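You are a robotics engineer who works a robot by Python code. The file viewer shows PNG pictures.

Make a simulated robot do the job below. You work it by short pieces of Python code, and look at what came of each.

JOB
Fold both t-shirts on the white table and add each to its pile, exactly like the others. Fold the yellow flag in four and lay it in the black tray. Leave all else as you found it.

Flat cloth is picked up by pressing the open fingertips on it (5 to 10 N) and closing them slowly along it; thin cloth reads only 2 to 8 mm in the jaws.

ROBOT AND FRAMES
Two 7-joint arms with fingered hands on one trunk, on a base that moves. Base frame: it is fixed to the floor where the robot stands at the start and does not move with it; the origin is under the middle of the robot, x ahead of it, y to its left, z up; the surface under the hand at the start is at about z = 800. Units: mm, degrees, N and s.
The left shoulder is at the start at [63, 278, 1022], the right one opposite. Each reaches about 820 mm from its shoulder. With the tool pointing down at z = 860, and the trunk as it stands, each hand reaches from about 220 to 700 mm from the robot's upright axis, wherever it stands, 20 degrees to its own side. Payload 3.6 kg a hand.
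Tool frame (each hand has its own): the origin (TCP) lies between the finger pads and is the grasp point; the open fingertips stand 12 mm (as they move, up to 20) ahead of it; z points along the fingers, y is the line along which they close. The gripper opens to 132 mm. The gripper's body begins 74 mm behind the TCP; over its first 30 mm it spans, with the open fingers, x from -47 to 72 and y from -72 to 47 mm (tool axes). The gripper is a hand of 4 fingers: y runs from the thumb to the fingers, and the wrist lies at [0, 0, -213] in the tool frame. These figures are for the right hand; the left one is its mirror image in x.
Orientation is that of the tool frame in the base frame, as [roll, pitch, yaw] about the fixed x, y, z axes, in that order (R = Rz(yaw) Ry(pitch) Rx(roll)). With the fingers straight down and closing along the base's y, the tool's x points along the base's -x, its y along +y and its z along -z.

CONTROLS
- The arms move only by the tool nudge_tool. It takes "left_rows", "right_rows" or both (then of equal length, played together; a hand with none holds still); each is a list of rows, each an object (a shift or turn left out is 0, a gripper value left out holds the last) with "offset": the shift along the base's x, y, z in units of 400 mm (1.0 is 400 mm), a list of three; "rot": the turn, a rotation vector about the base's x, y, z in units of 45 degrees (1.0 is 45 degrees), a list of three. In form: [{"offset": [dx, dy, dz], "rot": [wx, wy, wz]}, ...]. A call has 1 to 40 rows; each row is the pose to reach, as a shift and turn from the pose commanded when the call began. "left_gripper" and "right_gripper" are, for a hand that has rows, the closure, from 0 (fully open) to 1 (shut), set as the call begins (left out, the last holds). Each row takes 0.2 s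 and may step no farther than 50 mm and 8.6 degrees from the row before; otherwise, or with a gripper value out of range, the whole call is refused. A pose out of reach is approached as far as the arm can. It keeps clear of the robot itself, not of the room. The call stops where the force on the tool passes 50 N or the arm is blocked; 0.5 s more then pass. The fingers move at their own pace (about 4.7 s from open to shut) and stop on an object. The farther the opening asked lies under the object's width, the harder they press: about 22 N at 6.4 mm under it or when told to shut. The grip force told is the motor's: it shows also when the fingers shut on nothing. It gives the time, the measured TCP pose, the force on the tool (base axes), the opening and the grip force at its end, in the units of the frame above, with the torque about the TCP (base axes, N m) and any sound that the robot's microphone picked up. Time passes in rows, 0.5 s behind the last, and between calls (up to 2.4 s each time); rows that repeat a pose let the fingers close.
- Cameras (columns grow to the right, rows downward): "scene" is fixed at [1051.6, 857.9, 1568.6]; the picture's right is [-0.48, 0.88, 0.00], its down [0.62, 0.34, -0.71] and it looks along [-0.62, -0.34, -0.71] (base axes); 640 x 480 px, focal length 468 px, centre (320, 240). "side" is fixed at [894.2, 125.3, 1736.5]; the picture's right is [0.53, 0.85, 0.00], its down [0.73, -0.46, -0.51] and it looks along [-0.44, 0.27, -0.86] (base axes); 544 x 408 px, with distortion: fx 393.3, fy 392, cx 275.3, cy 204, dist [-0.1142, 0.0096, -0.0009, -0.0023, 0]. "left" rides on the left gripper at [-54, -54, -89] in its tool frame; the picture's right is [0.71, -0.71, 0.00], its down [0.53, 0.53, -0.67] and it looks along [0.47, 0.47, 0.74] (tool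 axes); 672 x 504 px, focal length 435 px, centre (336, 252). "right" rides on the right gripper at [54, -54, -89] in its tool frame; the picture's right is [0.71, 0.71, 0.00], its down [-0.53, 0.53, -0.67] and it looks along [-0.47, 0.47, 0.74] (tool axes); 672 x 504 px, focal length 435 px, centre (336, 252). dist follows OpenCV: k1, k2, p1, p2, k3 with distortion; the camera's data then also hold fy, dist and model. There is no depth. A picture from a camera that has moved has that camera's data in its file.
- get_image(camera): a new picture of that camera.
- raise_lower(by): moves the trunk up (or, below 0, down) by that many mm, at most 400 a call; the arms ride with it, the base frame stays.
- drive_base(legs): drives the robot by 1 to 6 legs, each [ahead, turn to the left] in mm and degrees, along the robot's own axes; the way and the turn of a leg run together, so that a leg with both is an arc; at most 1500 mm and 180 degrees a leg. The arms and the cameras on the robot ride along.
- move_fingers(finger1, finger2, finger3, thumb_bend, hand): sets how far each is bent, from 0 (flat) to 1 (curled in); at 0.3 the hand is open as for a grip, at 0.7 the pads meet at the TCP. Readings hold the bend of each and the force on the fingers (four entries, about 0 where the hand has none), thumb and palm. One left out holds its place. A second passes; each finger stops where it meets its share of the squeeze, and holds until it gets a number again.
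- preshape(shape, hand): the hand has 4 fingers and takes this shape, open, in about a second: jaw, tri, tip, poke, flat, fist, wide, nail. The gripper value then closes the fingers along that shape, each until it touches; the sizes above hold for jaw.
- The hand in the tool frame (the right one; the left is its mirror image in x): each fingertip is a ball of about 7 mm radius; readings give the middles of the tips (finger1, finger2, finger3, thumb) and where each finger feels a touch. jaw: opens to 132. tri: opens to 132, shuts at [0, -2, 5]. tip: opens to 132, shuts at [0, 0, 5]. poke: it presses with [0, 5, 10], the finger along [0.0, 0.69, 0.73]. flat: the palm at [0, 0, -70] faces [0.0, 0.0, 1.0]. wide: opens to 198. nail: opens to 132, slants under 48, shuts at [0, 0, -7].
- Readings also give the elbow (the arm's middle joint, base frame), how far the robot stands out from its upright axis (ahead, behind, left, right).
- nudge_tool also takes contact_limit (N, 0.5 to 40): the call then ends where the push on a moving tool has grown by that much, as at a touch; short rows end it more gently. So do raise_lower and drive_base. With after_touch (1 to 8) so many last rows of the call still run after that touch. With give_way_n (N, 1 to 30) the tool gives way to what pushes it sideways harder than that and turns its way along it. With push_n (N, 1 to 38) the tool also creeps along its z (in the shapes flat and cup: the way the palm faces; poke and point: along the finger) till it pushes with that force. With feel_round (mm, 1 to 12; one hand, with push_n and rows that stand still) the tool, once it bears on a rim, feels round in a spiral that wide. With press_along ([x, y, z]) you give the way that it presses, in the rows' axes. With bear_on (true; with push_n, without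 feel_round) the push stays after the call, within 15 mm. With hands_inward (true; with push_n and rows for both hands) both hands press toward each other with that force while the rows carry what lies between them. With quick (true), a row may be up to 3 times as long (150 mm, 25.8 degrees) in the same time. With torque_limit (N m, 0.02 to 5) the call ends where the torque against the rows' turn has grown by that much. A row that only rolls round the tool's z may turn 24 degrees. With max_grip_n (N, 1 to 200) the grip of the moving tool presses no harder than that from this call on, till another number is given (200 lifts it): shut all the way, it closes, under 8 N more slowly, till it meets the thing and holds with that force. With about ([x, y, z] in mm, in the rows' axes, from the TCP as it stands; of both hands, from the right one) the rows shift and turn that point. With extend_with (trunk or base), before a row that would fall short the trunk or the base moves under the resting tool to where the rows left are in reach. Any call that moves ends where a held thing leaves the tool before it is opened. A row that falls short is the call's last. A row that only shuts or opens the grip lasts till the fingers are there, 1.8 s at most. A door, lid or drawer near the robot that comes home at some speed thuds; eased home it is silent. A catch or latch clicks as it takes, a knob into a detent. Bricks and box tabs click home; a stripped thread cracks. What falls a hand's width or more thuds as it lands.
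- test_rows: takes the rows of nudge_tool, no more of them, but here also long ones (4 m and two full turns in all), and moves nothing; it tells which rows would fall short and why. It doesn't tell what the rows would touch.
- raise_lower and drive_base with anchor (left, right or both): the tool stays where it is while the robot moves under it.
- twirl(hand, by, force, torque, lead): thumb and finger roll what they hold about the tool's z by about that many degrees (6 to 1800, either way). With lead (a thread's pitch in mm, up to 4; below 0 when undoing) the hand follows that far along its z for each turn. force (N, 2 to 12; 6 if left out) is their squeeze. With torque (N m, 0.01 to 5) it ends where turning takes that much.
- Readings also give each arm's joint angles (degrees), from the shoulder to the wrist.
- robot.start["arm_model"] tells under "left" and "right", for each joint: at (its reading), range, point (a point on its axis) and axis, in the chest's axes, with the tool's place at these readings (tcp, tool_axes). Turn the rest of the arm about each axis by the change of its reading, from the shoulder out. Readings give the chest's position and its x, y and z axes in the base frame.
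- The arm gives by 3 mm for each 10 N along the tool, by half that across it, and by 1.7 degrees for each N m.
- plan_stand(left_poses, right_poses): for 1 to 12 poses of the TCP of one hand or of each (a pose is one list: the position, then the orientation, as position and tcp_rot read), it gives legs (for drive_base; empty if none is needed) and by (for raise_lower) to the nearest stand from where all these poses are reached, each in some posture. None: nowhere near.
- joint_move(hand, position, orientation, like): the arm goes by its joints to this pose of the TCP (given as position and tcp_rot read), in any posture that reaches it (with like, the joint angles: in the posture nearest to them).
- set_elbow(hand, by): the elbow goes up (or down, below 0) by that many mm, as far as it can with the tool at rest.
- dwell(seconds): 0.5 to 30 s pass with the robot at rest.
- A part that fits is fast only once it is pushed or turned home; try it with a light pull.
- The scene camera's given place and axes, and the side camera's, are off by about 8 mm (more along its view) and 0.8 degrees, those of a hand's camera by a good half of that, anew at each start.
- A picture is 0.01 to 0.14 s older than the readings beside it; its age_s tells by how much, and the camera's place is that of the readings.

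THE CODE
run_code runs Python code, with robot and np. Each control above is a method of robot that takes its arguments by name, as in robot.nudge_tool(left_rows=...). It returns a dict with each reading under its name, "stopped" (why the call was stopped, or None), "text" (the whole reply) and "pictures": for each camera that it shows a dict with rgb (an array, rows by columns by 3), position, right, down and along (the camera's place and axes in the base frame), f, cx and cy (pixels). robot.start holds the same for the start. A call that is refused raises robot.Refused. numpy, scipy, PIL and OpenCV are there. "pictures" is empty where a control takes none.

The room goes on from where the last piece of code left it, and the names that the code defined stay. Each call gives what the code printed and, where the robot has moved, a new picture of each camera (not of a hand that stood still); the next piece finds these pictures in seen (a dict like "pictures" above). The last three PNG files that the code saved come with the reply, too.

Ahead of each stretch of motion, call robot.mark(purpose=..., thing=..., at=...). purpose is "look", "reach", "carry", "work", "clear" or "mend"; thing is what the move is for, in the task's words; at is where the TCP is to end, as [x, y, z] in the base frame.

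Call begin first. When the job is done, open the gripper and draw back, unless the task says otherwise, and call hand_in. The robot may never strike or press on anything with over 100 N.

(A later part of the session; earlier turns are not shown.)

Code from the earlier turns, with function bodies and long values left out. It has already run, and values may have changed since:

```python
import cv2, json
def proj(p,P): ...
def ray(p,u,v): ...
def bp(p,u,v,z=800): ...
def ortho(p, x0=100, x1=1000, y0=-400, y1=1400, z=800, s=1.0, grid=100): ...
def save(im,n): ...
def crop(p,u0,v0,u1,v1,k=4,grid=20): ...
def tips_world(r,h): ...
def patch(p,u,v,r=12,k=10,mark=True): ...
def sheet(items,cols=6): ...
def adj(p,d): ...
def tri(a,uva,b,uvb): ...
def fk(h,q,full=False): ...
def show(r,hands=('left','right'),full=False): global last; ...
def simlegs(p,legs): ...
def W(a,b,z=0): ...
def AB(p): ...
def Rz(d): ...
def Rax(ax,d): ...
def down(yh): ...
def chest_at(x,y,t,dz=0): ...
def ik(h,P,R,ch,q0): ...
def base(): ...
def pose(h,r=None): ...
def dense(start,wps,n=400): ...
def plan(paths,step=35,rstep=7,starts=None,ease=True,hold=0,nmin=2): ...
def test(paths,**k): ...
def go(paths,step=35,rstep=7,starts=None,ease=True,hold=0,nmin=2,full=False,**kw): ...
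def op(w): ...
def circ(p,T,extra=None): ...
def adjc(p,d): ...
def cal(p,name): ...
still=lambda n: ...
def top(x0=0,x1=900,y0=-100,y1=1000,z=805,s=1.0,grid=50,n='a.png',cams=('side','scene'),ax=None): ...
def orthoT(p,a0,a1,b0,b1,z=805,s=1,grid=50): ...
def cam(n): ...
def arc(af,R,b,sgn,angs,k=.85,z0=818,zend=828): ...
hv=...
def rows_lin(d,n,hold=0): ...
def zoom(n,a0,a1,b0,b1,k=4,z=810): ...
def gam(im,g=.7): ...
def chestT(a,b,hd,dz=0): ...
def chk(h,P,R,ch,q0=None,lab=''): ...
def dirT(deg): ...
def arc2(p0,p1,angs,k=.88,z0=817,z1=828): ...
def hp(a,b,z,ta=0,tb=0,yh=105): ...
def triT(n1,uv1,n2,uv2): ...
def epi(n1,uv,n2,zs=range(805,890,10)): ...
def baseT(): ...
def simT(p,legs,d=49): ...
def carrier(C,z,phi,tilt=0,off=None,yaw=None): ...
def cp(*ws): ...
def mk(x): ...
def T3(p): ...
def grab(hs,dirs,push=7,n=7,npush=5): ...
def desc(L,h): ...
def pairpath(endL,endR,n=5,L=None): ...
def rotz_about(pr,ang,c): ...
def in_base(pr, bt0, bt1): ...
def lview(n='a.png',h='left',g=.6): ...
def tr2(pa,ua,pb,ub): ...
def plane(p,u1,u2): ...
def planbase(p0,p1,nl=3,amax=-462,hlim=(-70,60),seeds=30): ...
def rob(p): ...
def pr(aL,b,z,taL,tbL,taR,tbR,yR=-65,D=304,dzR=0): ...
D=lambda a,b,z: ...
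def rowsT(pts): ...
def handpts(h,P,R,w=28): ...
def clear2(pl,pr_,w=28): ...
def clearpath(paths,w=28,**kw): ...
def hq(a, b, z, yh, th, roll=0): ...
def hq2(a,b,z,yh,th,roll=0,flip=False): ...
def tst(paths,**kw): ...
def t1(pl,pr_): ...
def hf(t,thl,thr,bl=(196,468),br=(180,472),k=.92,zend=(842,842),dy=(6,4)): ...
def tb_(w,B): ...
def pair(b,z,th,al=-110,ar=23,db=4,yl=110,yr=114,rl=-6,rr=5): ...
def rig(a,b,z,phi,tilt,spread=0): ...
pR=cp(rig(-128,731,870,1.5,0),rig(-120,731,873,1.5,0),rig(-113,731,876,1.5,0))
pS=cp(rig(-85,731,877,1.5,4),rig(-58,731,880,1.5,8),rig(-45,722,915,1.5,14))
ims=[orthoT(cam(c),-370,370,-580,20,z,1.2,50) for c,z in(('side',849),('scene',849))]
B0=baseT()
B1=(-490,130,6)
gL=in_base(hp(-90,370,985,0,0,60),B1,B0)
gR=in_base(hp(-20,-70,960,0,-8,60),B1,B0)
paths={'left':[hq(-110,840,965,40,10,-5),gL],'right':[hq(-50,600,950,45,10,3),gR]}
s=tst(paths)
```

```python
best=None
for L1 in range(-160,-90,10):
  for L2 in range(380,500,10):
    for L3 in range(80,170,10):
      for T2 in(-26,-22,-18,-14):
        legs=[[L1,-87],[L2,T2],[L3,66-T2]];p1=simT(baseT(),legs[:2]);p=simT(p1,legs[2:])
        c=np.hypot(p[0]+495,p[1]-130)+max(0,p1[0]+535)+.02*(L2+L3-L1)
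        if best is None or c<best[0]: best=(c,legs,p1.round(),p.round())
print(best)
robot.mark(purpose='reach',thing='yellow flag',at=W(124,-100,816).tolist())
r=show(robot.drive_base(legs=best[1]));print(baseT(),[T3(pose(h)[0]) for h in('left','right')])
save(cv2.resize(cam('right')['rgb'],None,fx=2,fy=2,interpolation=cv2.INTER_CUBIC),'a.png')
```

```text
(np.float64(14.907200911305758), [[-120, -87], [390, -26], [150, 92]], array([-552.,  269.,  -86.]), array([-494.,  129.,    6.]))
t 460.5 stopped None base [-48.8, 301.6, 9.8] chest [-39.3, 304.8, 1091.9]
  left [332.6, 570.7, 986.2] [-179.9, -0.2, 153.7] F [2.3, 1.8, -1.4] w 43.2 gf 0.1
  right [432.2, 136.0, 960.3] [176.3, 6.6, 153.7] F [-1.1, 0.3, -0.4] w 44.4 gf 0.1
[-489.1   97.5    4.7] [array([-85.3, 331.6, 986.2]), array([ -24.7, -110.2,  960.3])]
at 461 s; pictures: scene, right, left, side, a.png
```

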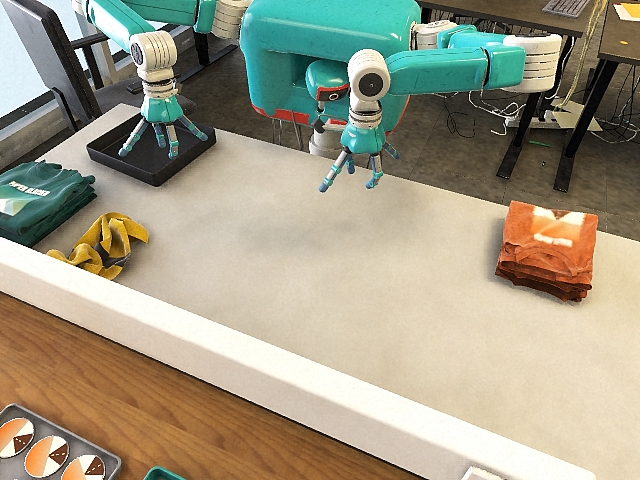

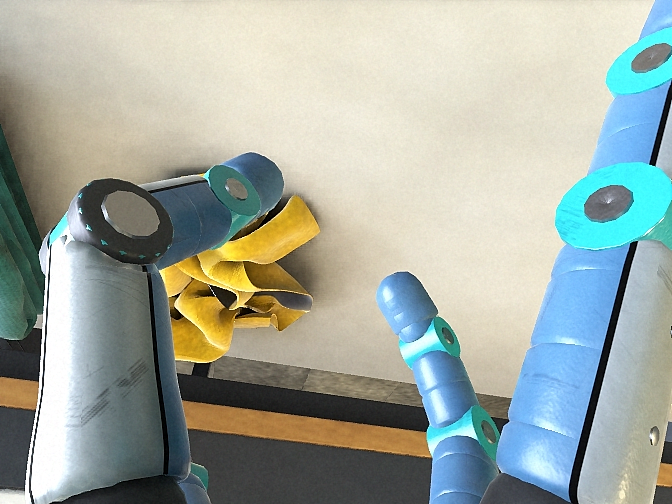

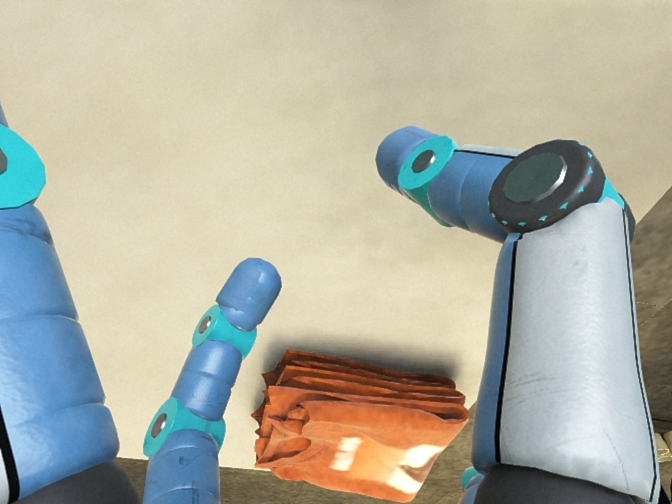

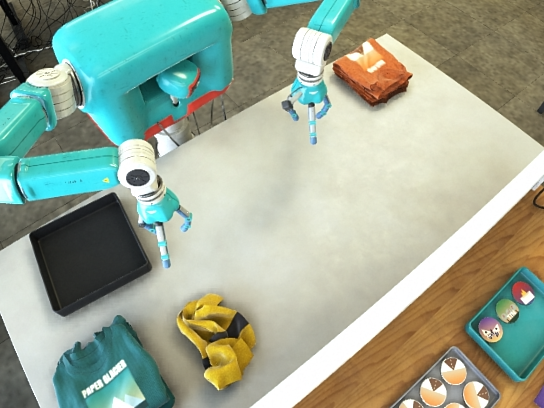

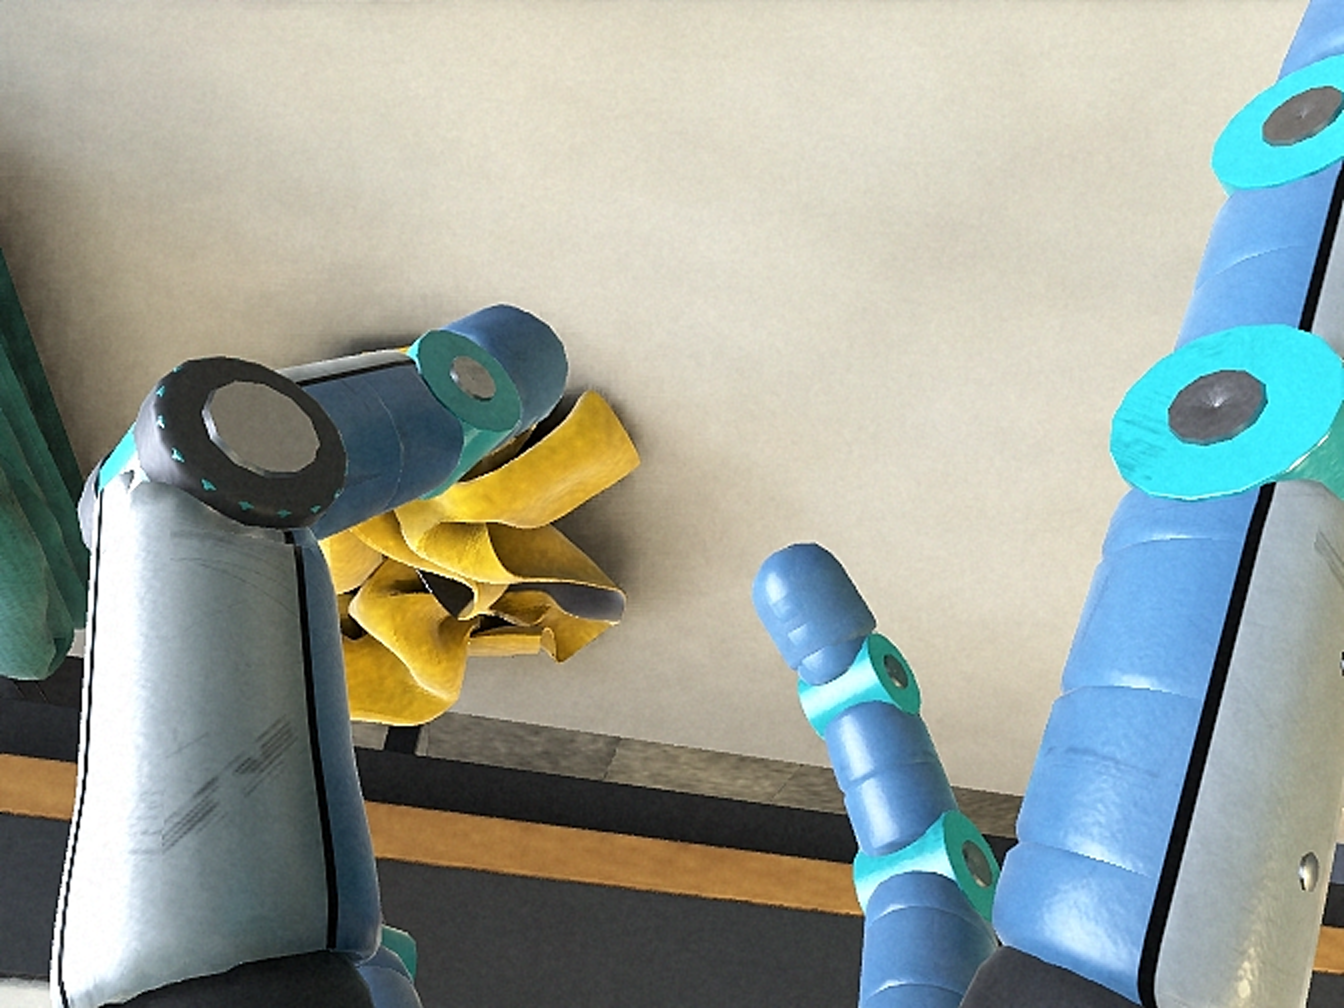

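```python
print(baseT(),[T3(pose(h)[0]).round() for h in('left','right')])
sc=cam('scene');sd=cam('side');rc=cam('right');lc=cam('left')
save(np.hstack([crop(sc,90,190,230,310,5),crop(sd,140,240,280,360,5)]),'a.png')
save(cv2.resize(rc['rgb'],None,fx=2,fy=2,interpolation=cv2.INTER_CUBIC),'b.png')
save(np.hstack([sc['rgb'],cv2.resize(sd['rgb'],(640,480))]),'c.png')
```

```text
[-489.1   97.5    4.7] [array([-85., 332., 986.]), array([ -25., -110.,  960.])]
at 461 s; pictures: a.png, b.png, c.png
```

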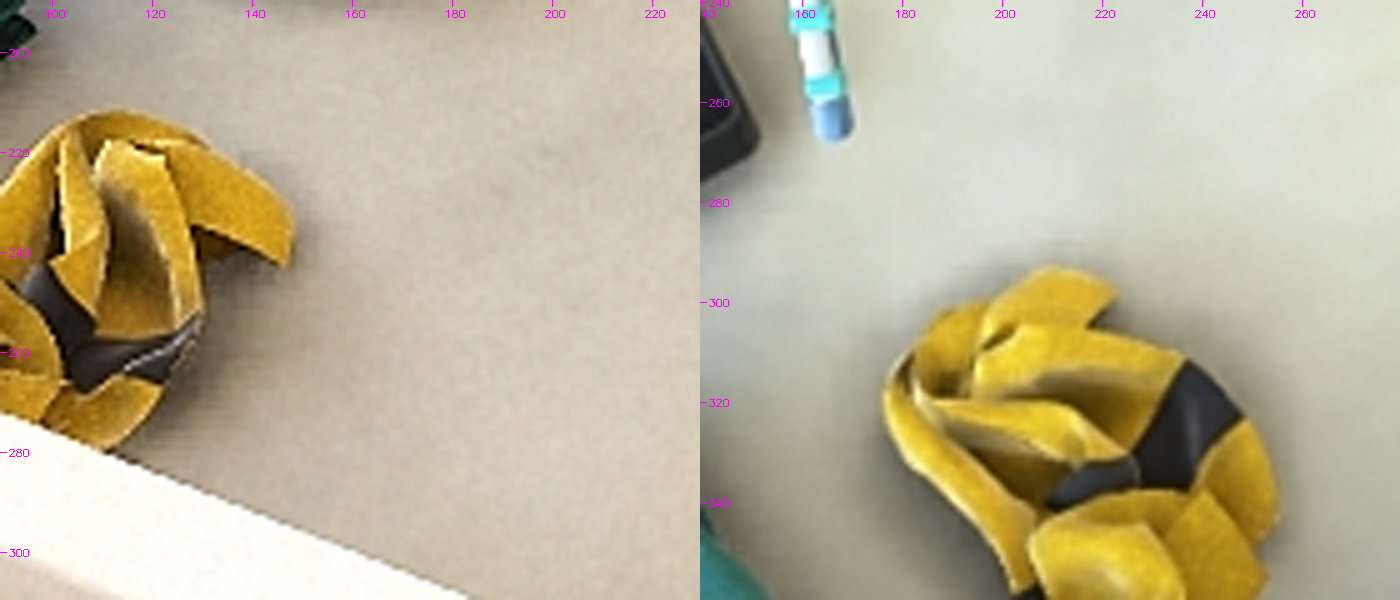

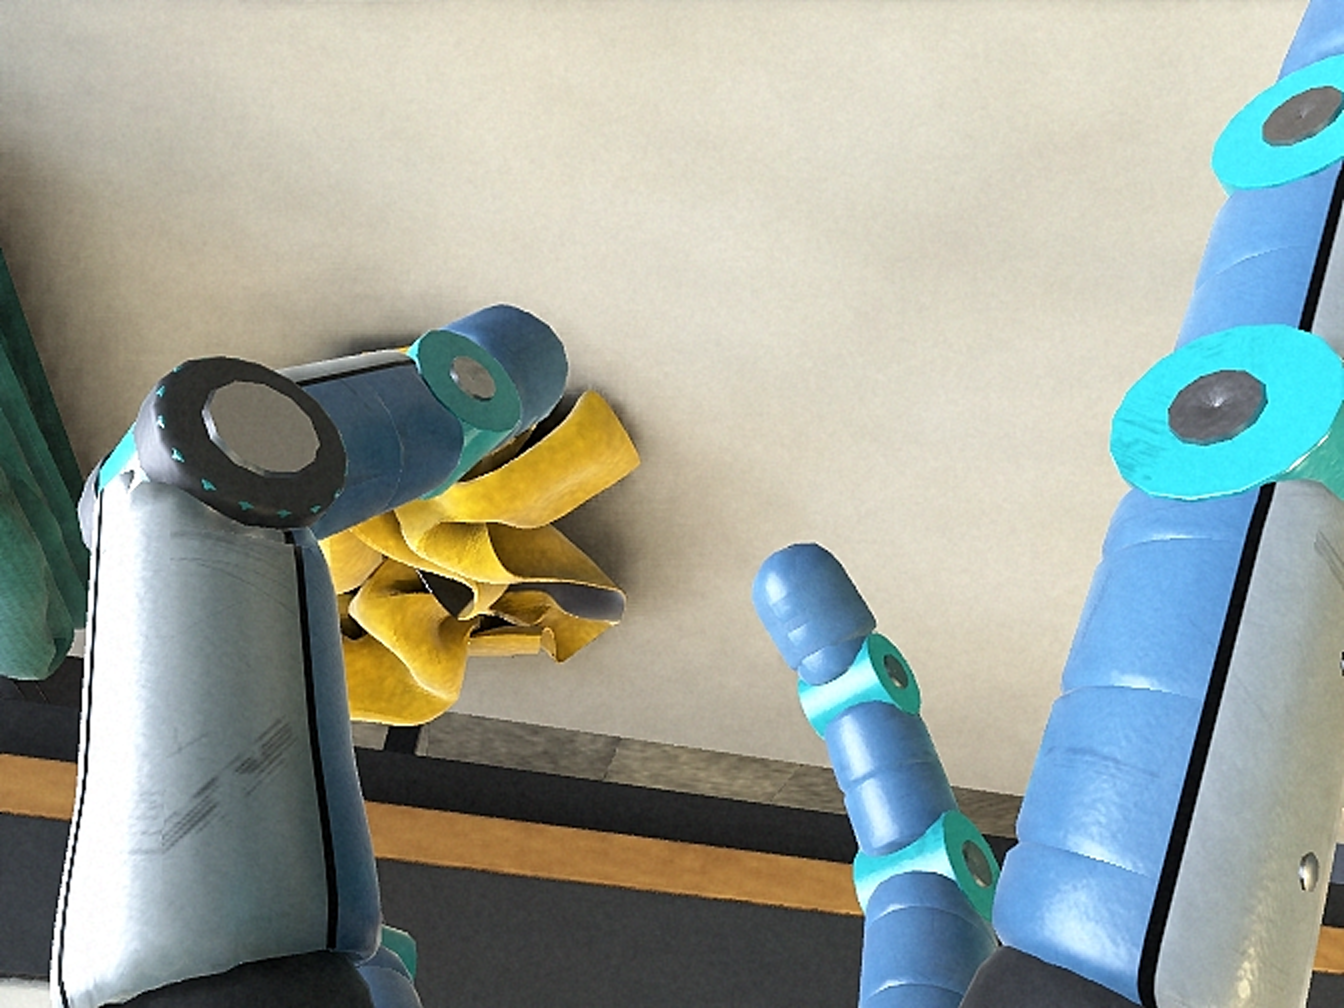

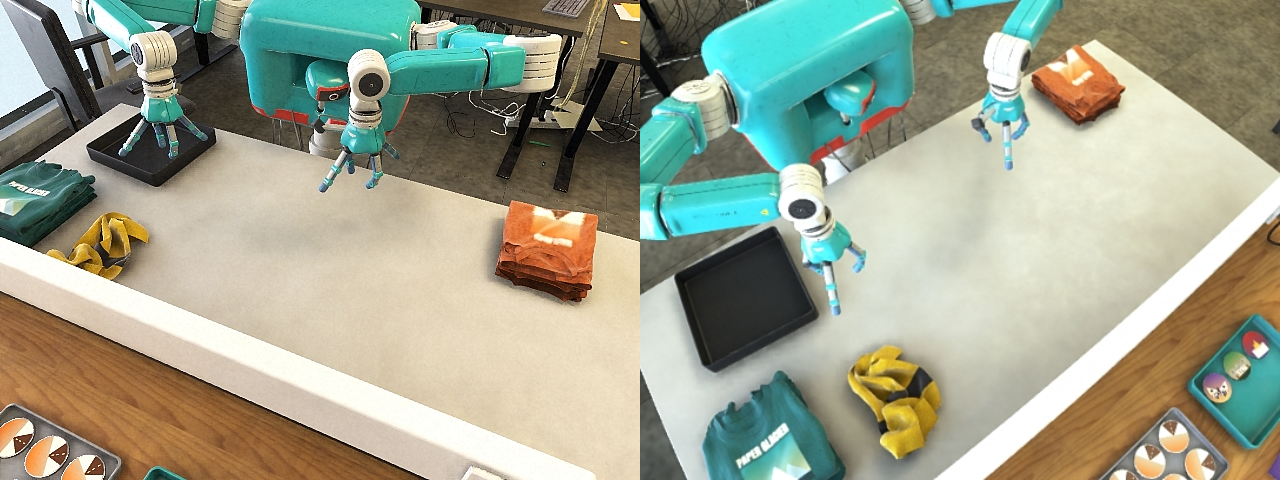

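```python
print('corner',tr2(rc,(319.5,230),sc,(147,242)),tr2(rc,(319.5,230),sd,(223,298)),tr2(sc,(147,242),sd,(223,298)))
print('other',tr2(rc,(297,196),sc,(148,232)),tr2(rc,(297,196),sd,(211,293)),tr2(sc,(148,232),sd,(211,293)))
ims=[orthoT(p,60,340,-270,-30,z=812,s=2.2,grid=20) for p in(sc,sd,rc)]
h_=min(i.shape[0] for i in ims)
save(np.hstack([i[:h_] for i in ims]),'a.png')
save(np.hstack([crop(rc,160,170,340,370,4),crop(sd,165,280,265,380,8)]),'b.png')
print(T3(np.array(rc['position'])),T3(np.array(sc['position'])),T3(np.array(sd['position'])))
```

```text
corner (array([126., -92., 806.]), np.float64(0.2)) (array([126., -92., 806.]), np.float64(0.4)) (array([126., -92., 805.]), np.float64(0.1))
other (array([  97., -114.,  803.]), np.float64(2.2)) (array([  97., -112.,  804.]), np.float64(6.0)) (array([  99., -109.,  807.]), np.float64(1.6))
[-114.5 -129.1 1036.5] [ 655.9  556.2 1567.3] [ 431.1 -163.  1734.8]
at 461 s; pictures: a.png, b.png
```

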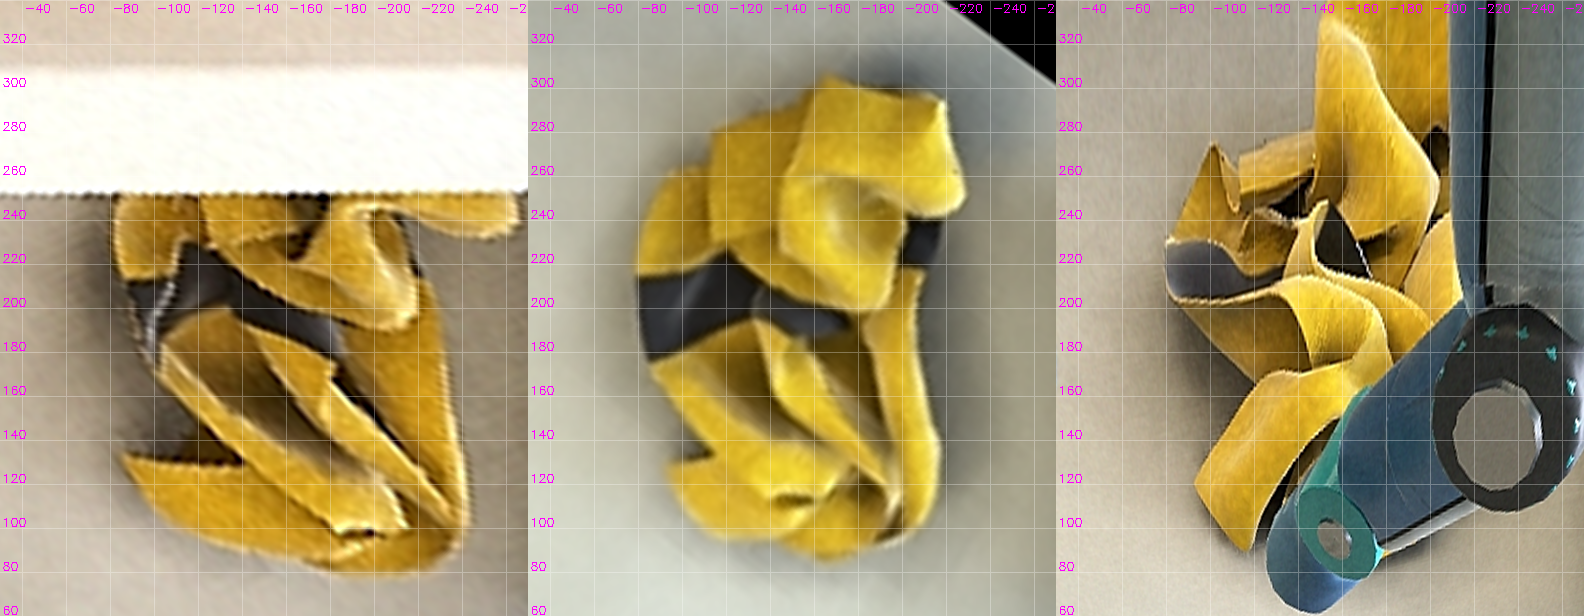

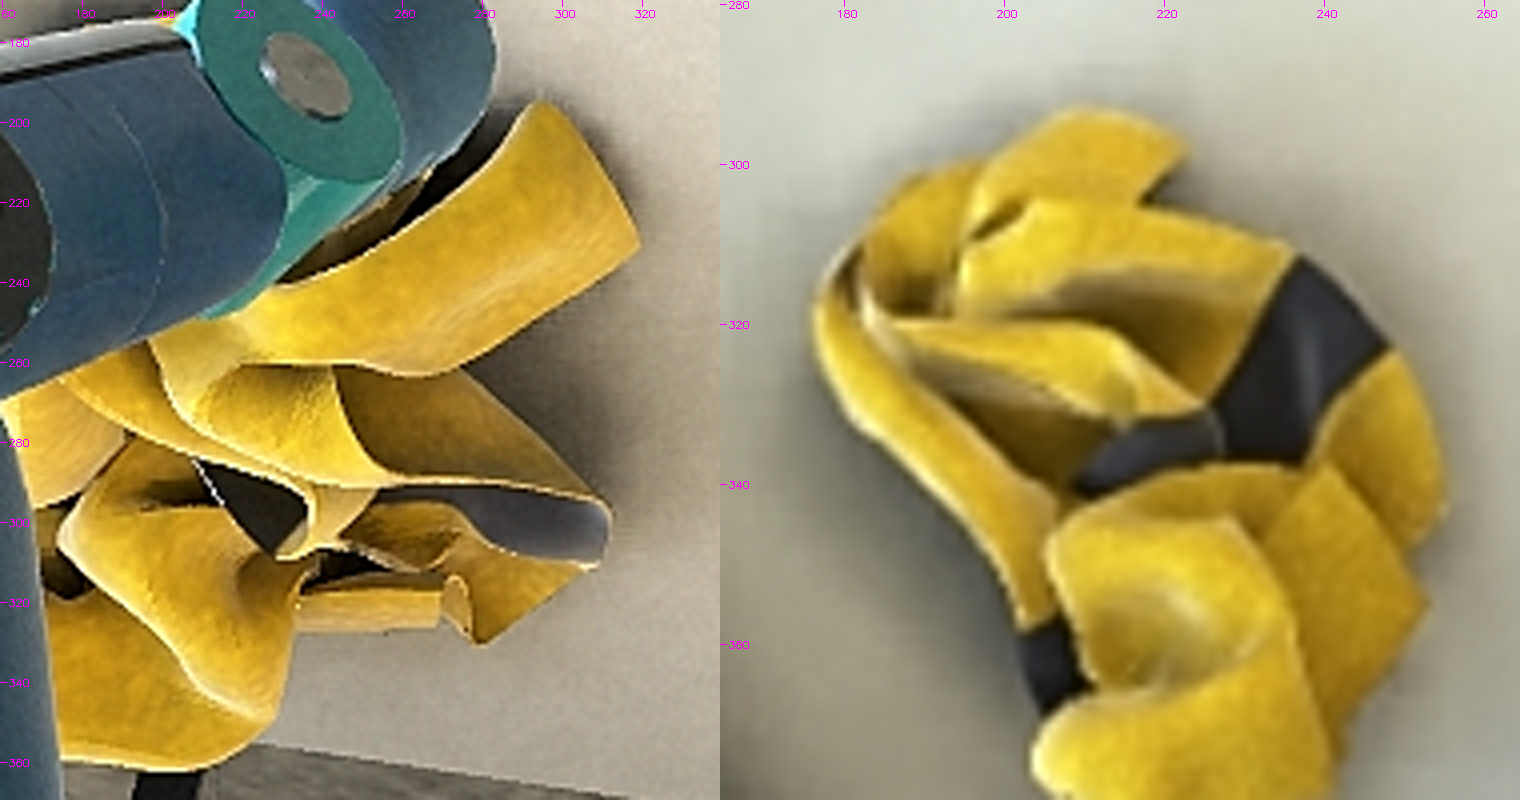

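```python
print(np.round(last['right_fingertips']),last['right_opening'] if 'right_opening' in last else [k for k in last if 'right' in k])
P1=hp(114,-103,850,0,0,108)
print(tst({'right':[hp(70,-100,905,0,-3,95),P1,hp(114,-103,818,0,0,108)]}))
for e in [hp(-80,20,1250,0,-30,108),hp(-80,20,1250,40,0,90),hp(-80,40,1300,60,0,90),hp(-60,40,1300,45,-20,60),hp(-80,20,1200,0,0,108),hp(-80,20,1300,30,-30,108)]:
    print(tst({'right':[hp(70,-100,905,0,-3,95),P1,hp(90,-80,1000,0,-5,108),e]}))
print(last['right_joints'] if 'right_joints' in last else list(last))
```

```text
[[ 90.   0.  -4.]
 [ -0.  28.   4.]
 [-96.  -0.  -9.]
 [  0. -29.   4.]] ['right_position', 'right_tcp_rot', 'right_contact_force', 'right_torque', 'right_grip_width', 'right_gripper_force', 'right_shape', 'right_bend', 'right_finger forces', 'right_fingertips', 'right_joint angles', 'right_elbow']
OK
OK
OK
OK
OK
OK
OK
['stopped', 'text', 'time_s', 'left_position', 'left_tcp_rot', 'left_contact_force', 'left_torque', 'left_grip_width', 'left_gripper_force', 'left_shape', 'left_bend', 'left_finger forces', 'left_fingertips', 'left_joint angles', 'left_elbow', 'right_position', 'right_tcp_rot', 'right_contact_force', 'right_torque', 'right_grip_width', 'right_gripper_force', 'right_shape', 'right_bend', 'right_finger forces', 'right_fingertips', 'right_joint angles', 'right_elbow', 'trunk travel left (down, up)', 'robot x, y, heading', 'stands out', 'chest position', 'chest axes', 'pictures']
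at 461 s; pictures: scene, side
```

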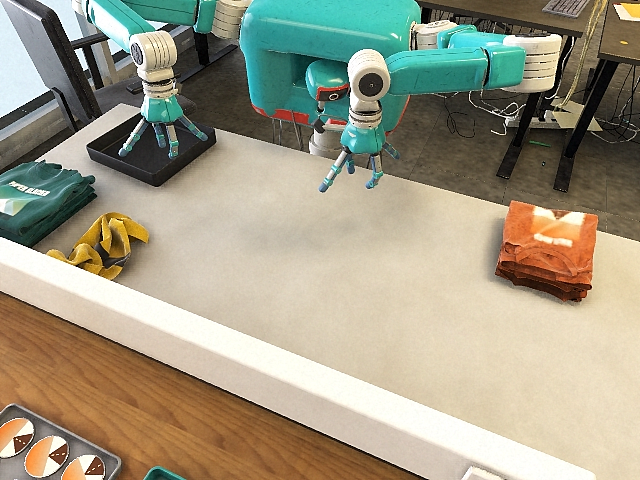

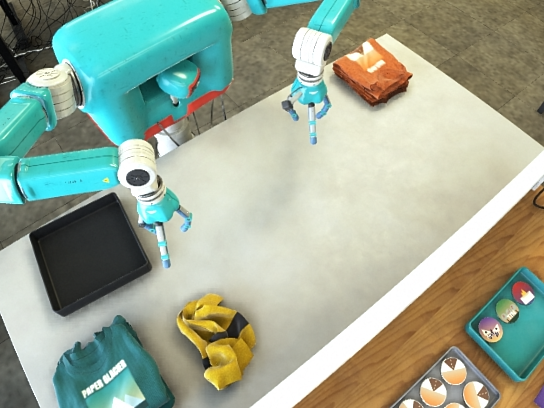

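```python
robot.mark(purpose='reach',thing='yellow flag',at=W(114,-103,818).tolist())
r=go({'right':[hp(70,-100,915,0,-3,93),hp(114,-103,858,0,0,110)]},right_gripper=op(34),full=True)
hv('b.png',812)
print([T3(t).round() for t in tips_world(last,'right')])
save(cv2.resize(cam('right')['rgb'],None,fx=2,fy=2,interpolation=cv2.INTER_CUBIC),'a.png')
```

```text
t 462.7 stopped None base [-48.9, 301.6, 9.8] chest [-39.3, 304.9, 1092.8]
  right [569.8, 155.7, 857.6] [179.9, -0.1, -154.9] F [-0.3, 0.0, -0.1] w 35.4 gf 0.1
    tips [[94.0, -0.2, -7.0], [-0.1, 23.0, 5.4], [-95.1, -0.2, -8.0], [-0.1, -24.9, 5.3]] bend [0.07, 0.6, 0.06, 0.59] ff [0.1, 0.1, 0.0, 0.0, 0.0, 0.0] 
    q [87.5, 45.5, -85.6, 65.5, 98.7, -79.3, -68.7] elbow [353.1, -30.1, 1122.0]
  >> ["right joints allow a turn about the tool's z of: [240.0, -100.0]"]
[array([  26., -135.,  865.]), array([106., -81., 852.]), array([204., -70., 865.]), array([ 123., -126.,  852.])]
at 463 s; pictures: scene, right, side, b.png, a.png
```

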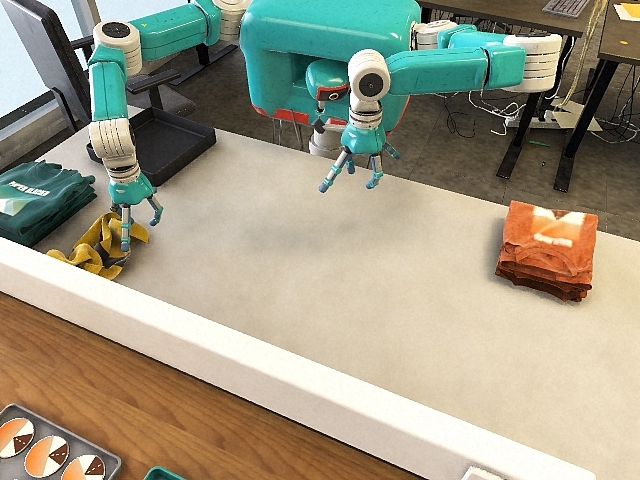

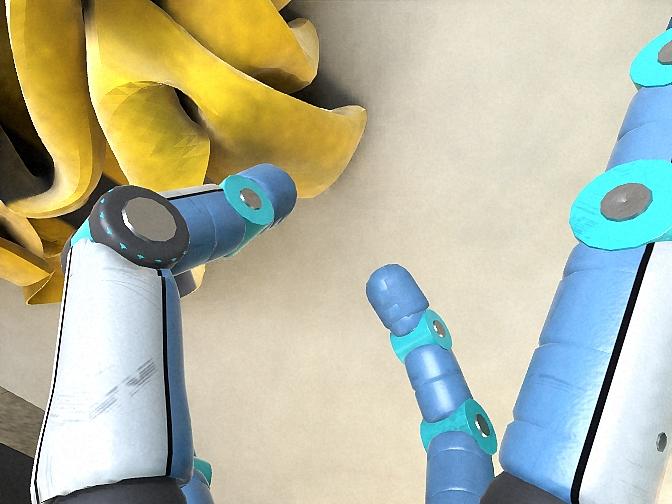

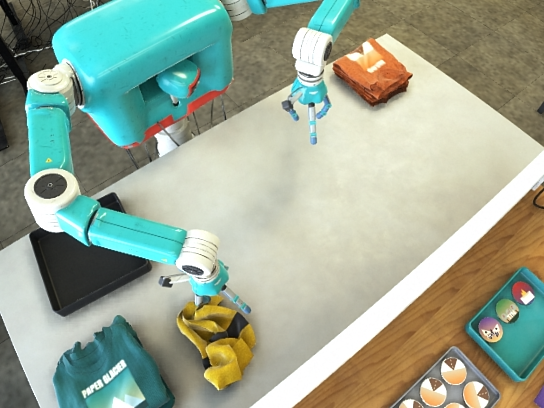

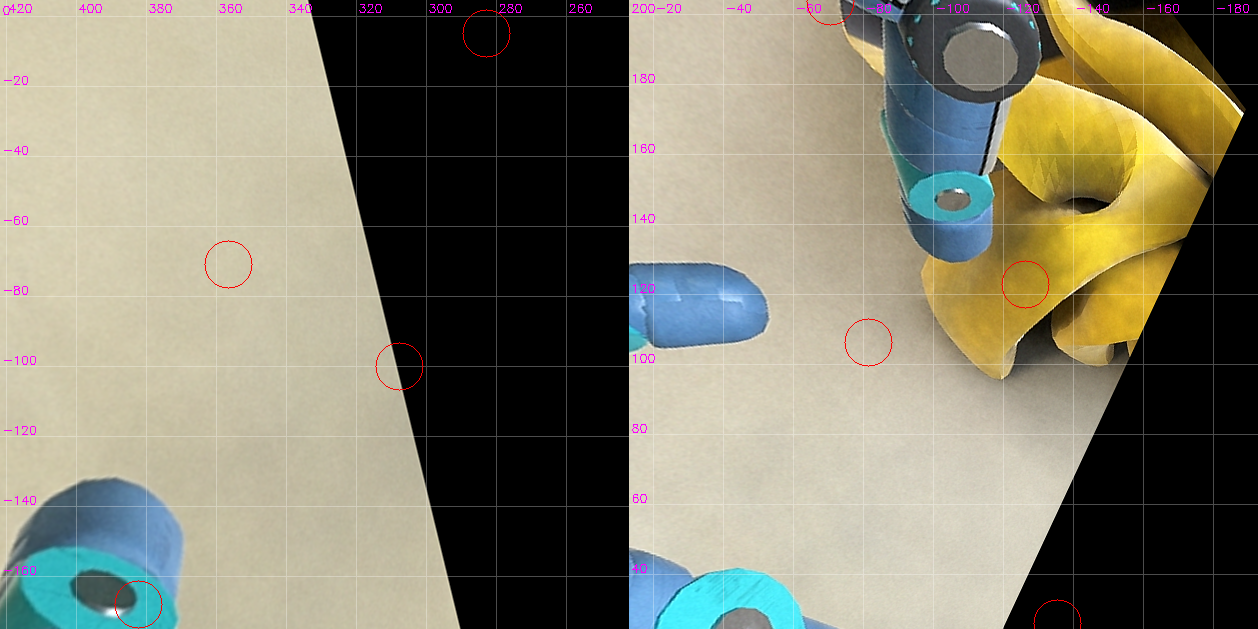

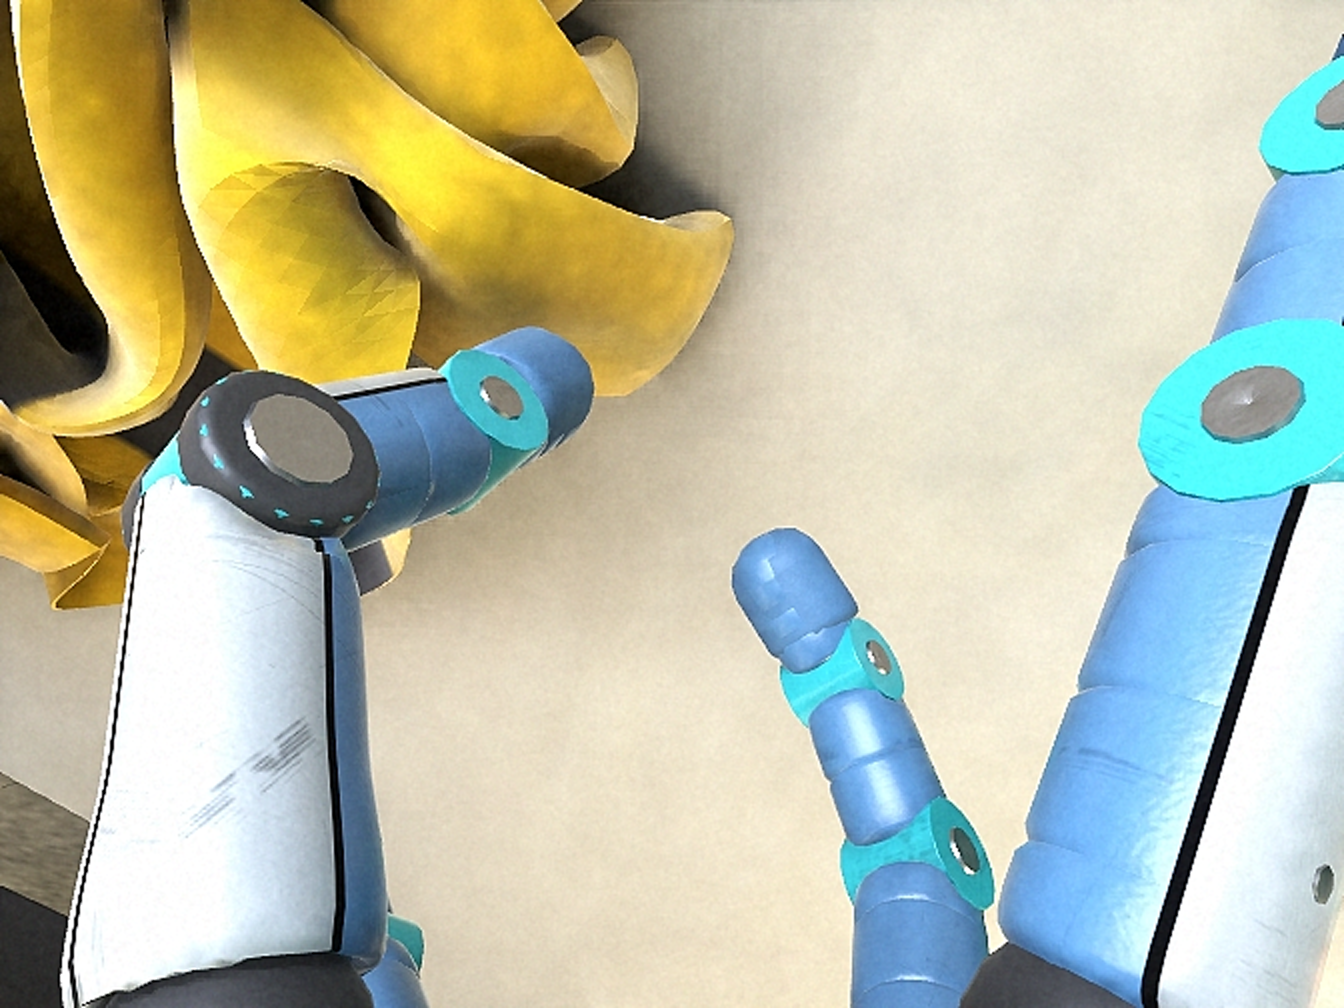

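```python
r=go({'right':[hp(119,-99,838,0,0,107),hp(119,-99,821,0,0,105)]},step=14)
r=grab(['right'],{'right':D(0,0,0)},push=7,n=5)
save(cv2.resize(cam('right')['rgb'],None,fx=2,fy=2,interpolation=cv2.INTER_CUBIC),'a.png')
```

```text
t 464.0 stopped None base [-48.9, 301.6, 9.8] chest [-39.3, 304.8, 1092.8]
  right [574.0, 159.6, 821.6] [179.8, -0.1, -159.8] F [-0.4, 0.1, 0.0] w 35.4 gf 0.0
  >> ["right joints allow a turn about the tool's z of: [240.0, -100.0]"]
t 465.2 stopped None base [-48.9, 301.6, 9.8] chest [-39.9, 304.9, 1093.0]
  right [574.7, 159.5, 815.4] [-179.8, 0.2, -160.0] F [-0.7, -1.5, 7.7] w 34.8 gf 0.0
t 468.6 stopped None base [-48.9, 301.6, 9.8] chest [-40.0, 304.9, 1092.9]
  right [574.7, 160.0, 816.6] [-180.0, 0.2, -159.9] F [-0.2, -0.9, 8.4] w 0.0 gf 22.1
    tips [[75.9, 0.3, 3.7], [-0.1, 7.6, 5.8], [-75.0, -0.2, 3.0], [-0.1, -4.7, 5.3]] bend [0.26, 0.69, 0.28, 0.7] ff [0.1, 0.1, 0.0, 0.1, 0.0, 0.0] 
    q [83.8, 41.9, -85.8, 61.3, 96.5, -76.0, -65.0] elbow [354.8, -18.0, 1096.0]
right [119.4 -99. ]
at 469 s; pictures: scene, right, side, a.png
```

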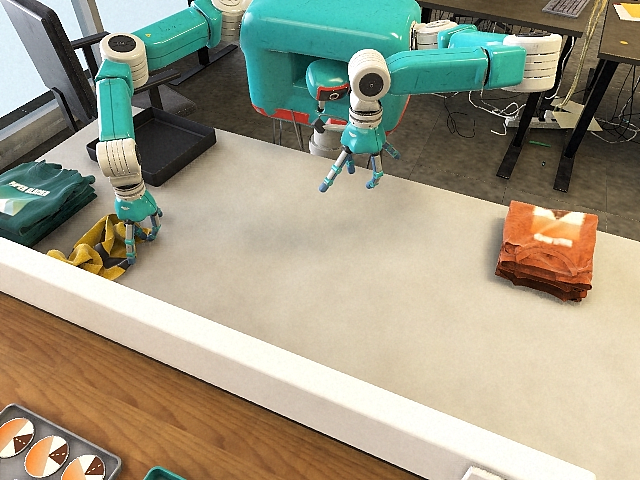

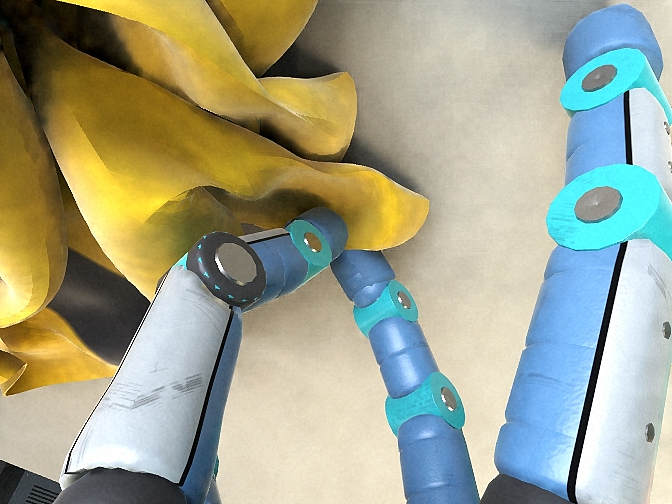

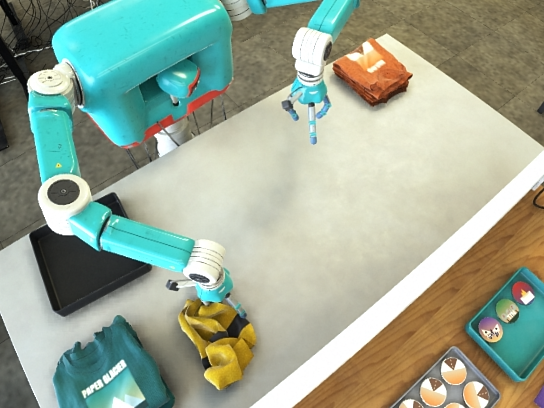

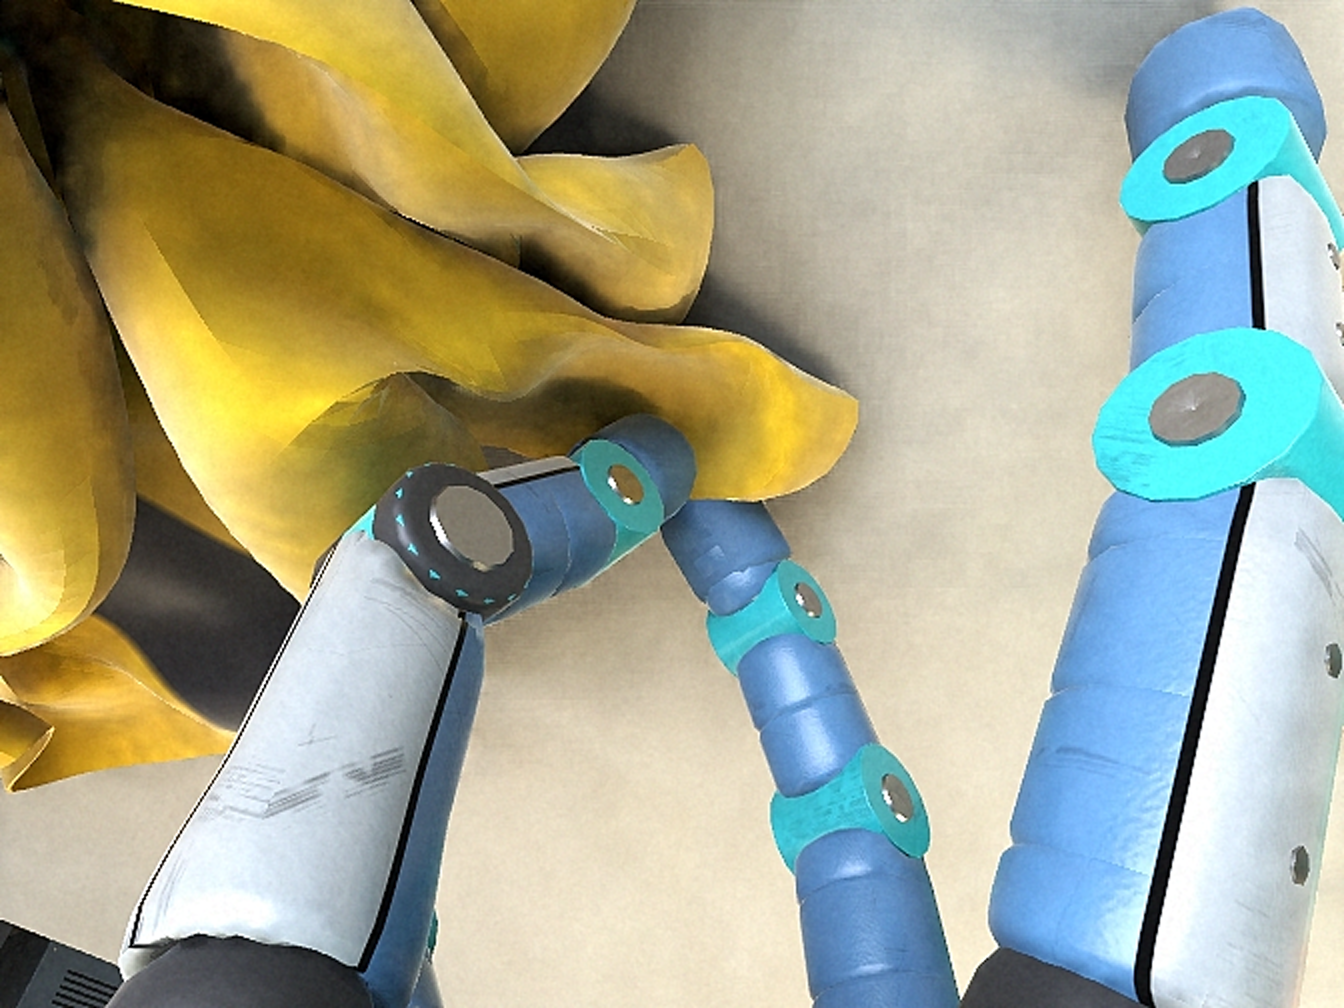

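```python
robot.mark(purpose='work',thing='yellow flag',at=W(20,20,1130).tolist())
p={'right':[hp(119,-97,850,0,0,105),hp(105,-75,960,3,-3,105),hp(20,20,1130,15,-15,105)]}
print(tst(p))
r=go(p,step=30,hold=2,full=True)
sc=cam('scene');sd=cam('side')
save(np.hstack([crop(sc,100,60,330,300,3),crop(sd,160,160,400,400,3)]),'a.png')
```

```text
OK
t 471.8 stopped None base [-48.9, 301.6, 9.8] chest [-39.3, 304.9, 1091.9]
  right [464.9, 269.4, 1125.0] [168.9, 17.7, -163.7] F [-0.5, -0.1, -0.5] w 0.0 gf 22.1
    tips [[75.9, 0.3, 3.7], [-0.1, 7.6, 5.8], [-75.0, -0.2, 3.0], [-0.1, -4.7, 5.3]] bend [0.26, 0.69, 0.28, 0.7] ff [0.0, 0.1, 0.0, 0.0, 0.0, 0.0] 
    q [110.3, 55.4, -71.2, 92.7, 106.3, -83.9, -33.9] elbow [315.2, -48.9, 1249.9]
  >> ["right joints allow a turn about the tool's z of: [210.0, -140.0]"]
at 472 s; pictures: scene, right, side, a.png
```

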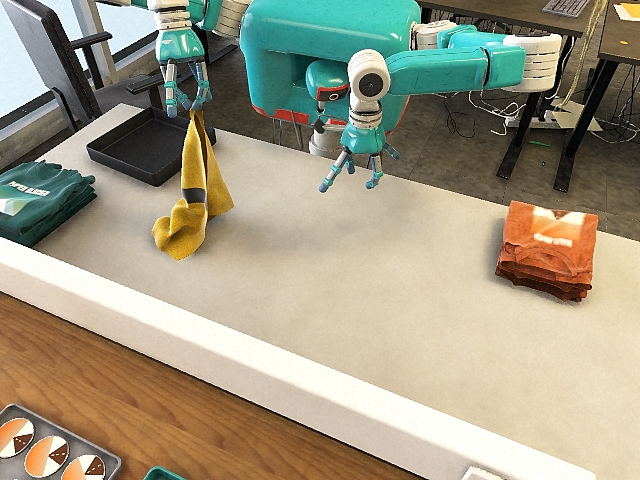

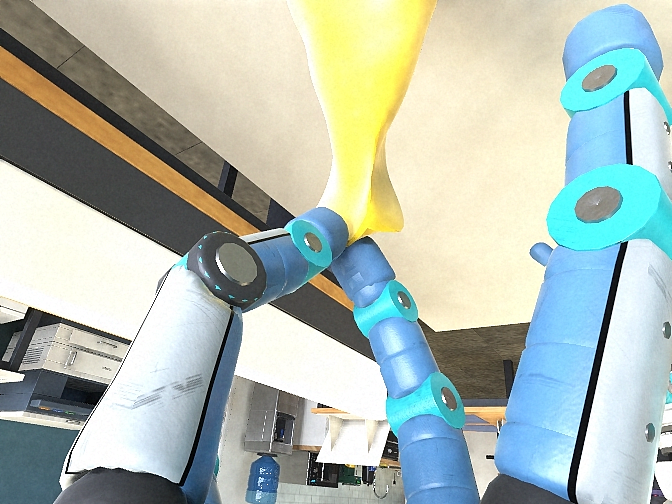

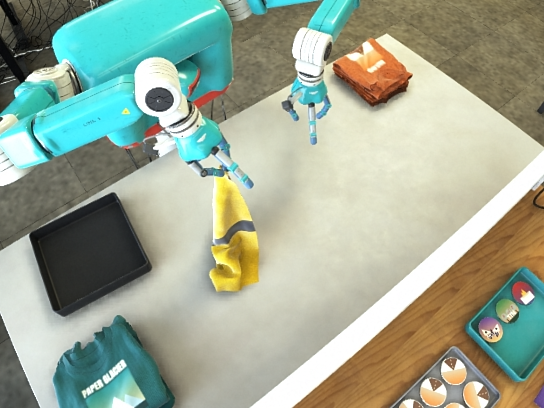

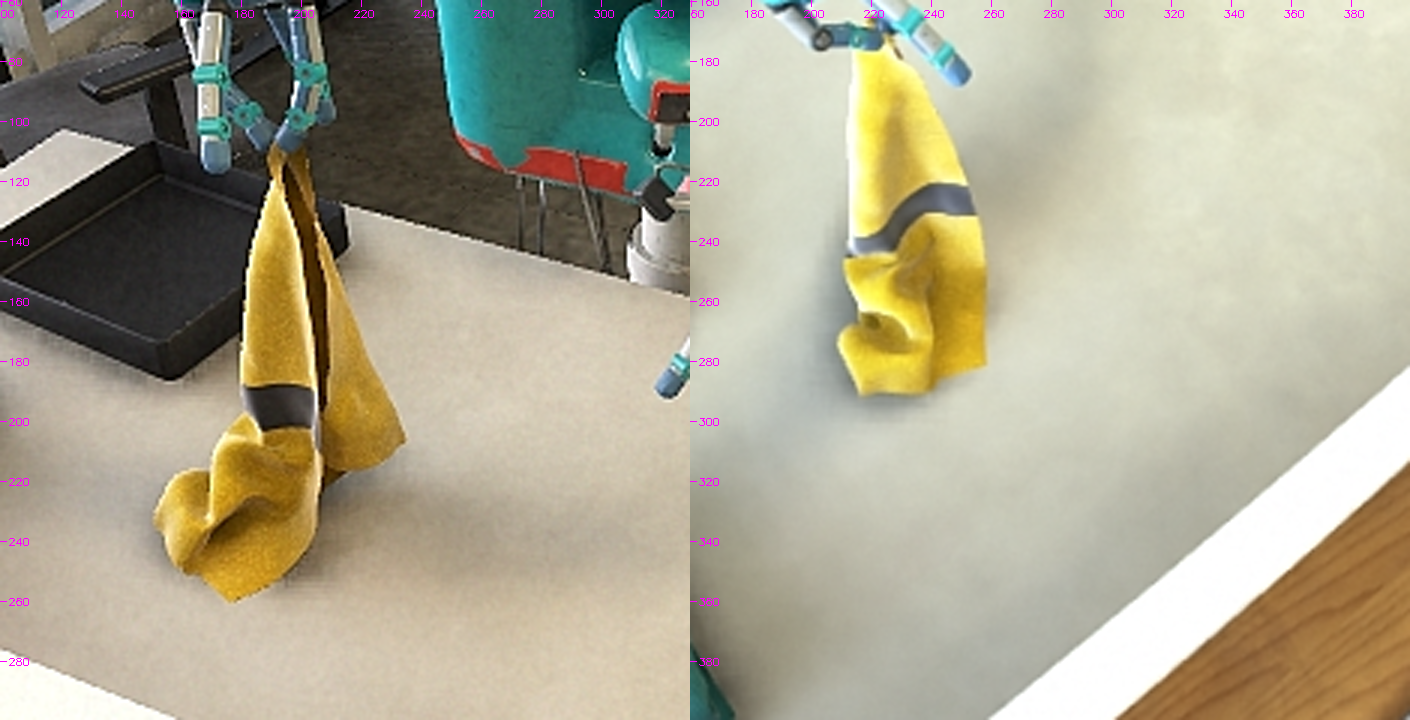

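```python
lc=cam('left')
print('long corner',tr2(sc,(177,260),sd,(258,282)))
P=pose('right')[0];print(T3(P))
o,d=ray(sc,234.5,207)
for z in(810,830,850,870,890,910):
    q=bp(sc,234.5,207,z);print(z,T3(q).round(),np.linalg.norm(q-P).round(),proj(sd,[q]).round(),proj(lc,[q]).round())
save(np.hstack([crop(sc,140,90,260,280,5),crop(sd,180,140,300,330,5)]),'a.png')
save(lc['rgb'],'b.png')
```

```text
long corner (array([142.,   0., 802.]), np.float64(2.3))
[  19.7   19.7 1125. ]
810 [-57.  28. 810.] 324.0 [[222. 218.]] [[  753. -3320.]]
830 [-38.  42. 830.] 301.0 [[229. 217.]] [[  582. -4008.]]
850 [-19.  56. 850.] 280.0 [[237. 215.]] [[  286. -5198.]]
870 [ -0.  70. 870.] 261.0 [[245. 214.]] [[ -348. -7751.]]
890 [ 18.  84. 890.] 244.0 [[254. 212.]] [[ -2686. -17157.]]
910 [ 37.  98. 910.] 229.0 [[263. 210.]] [[-10000.  47212.]]
at 474 s; pictures: a.png, b.png
```

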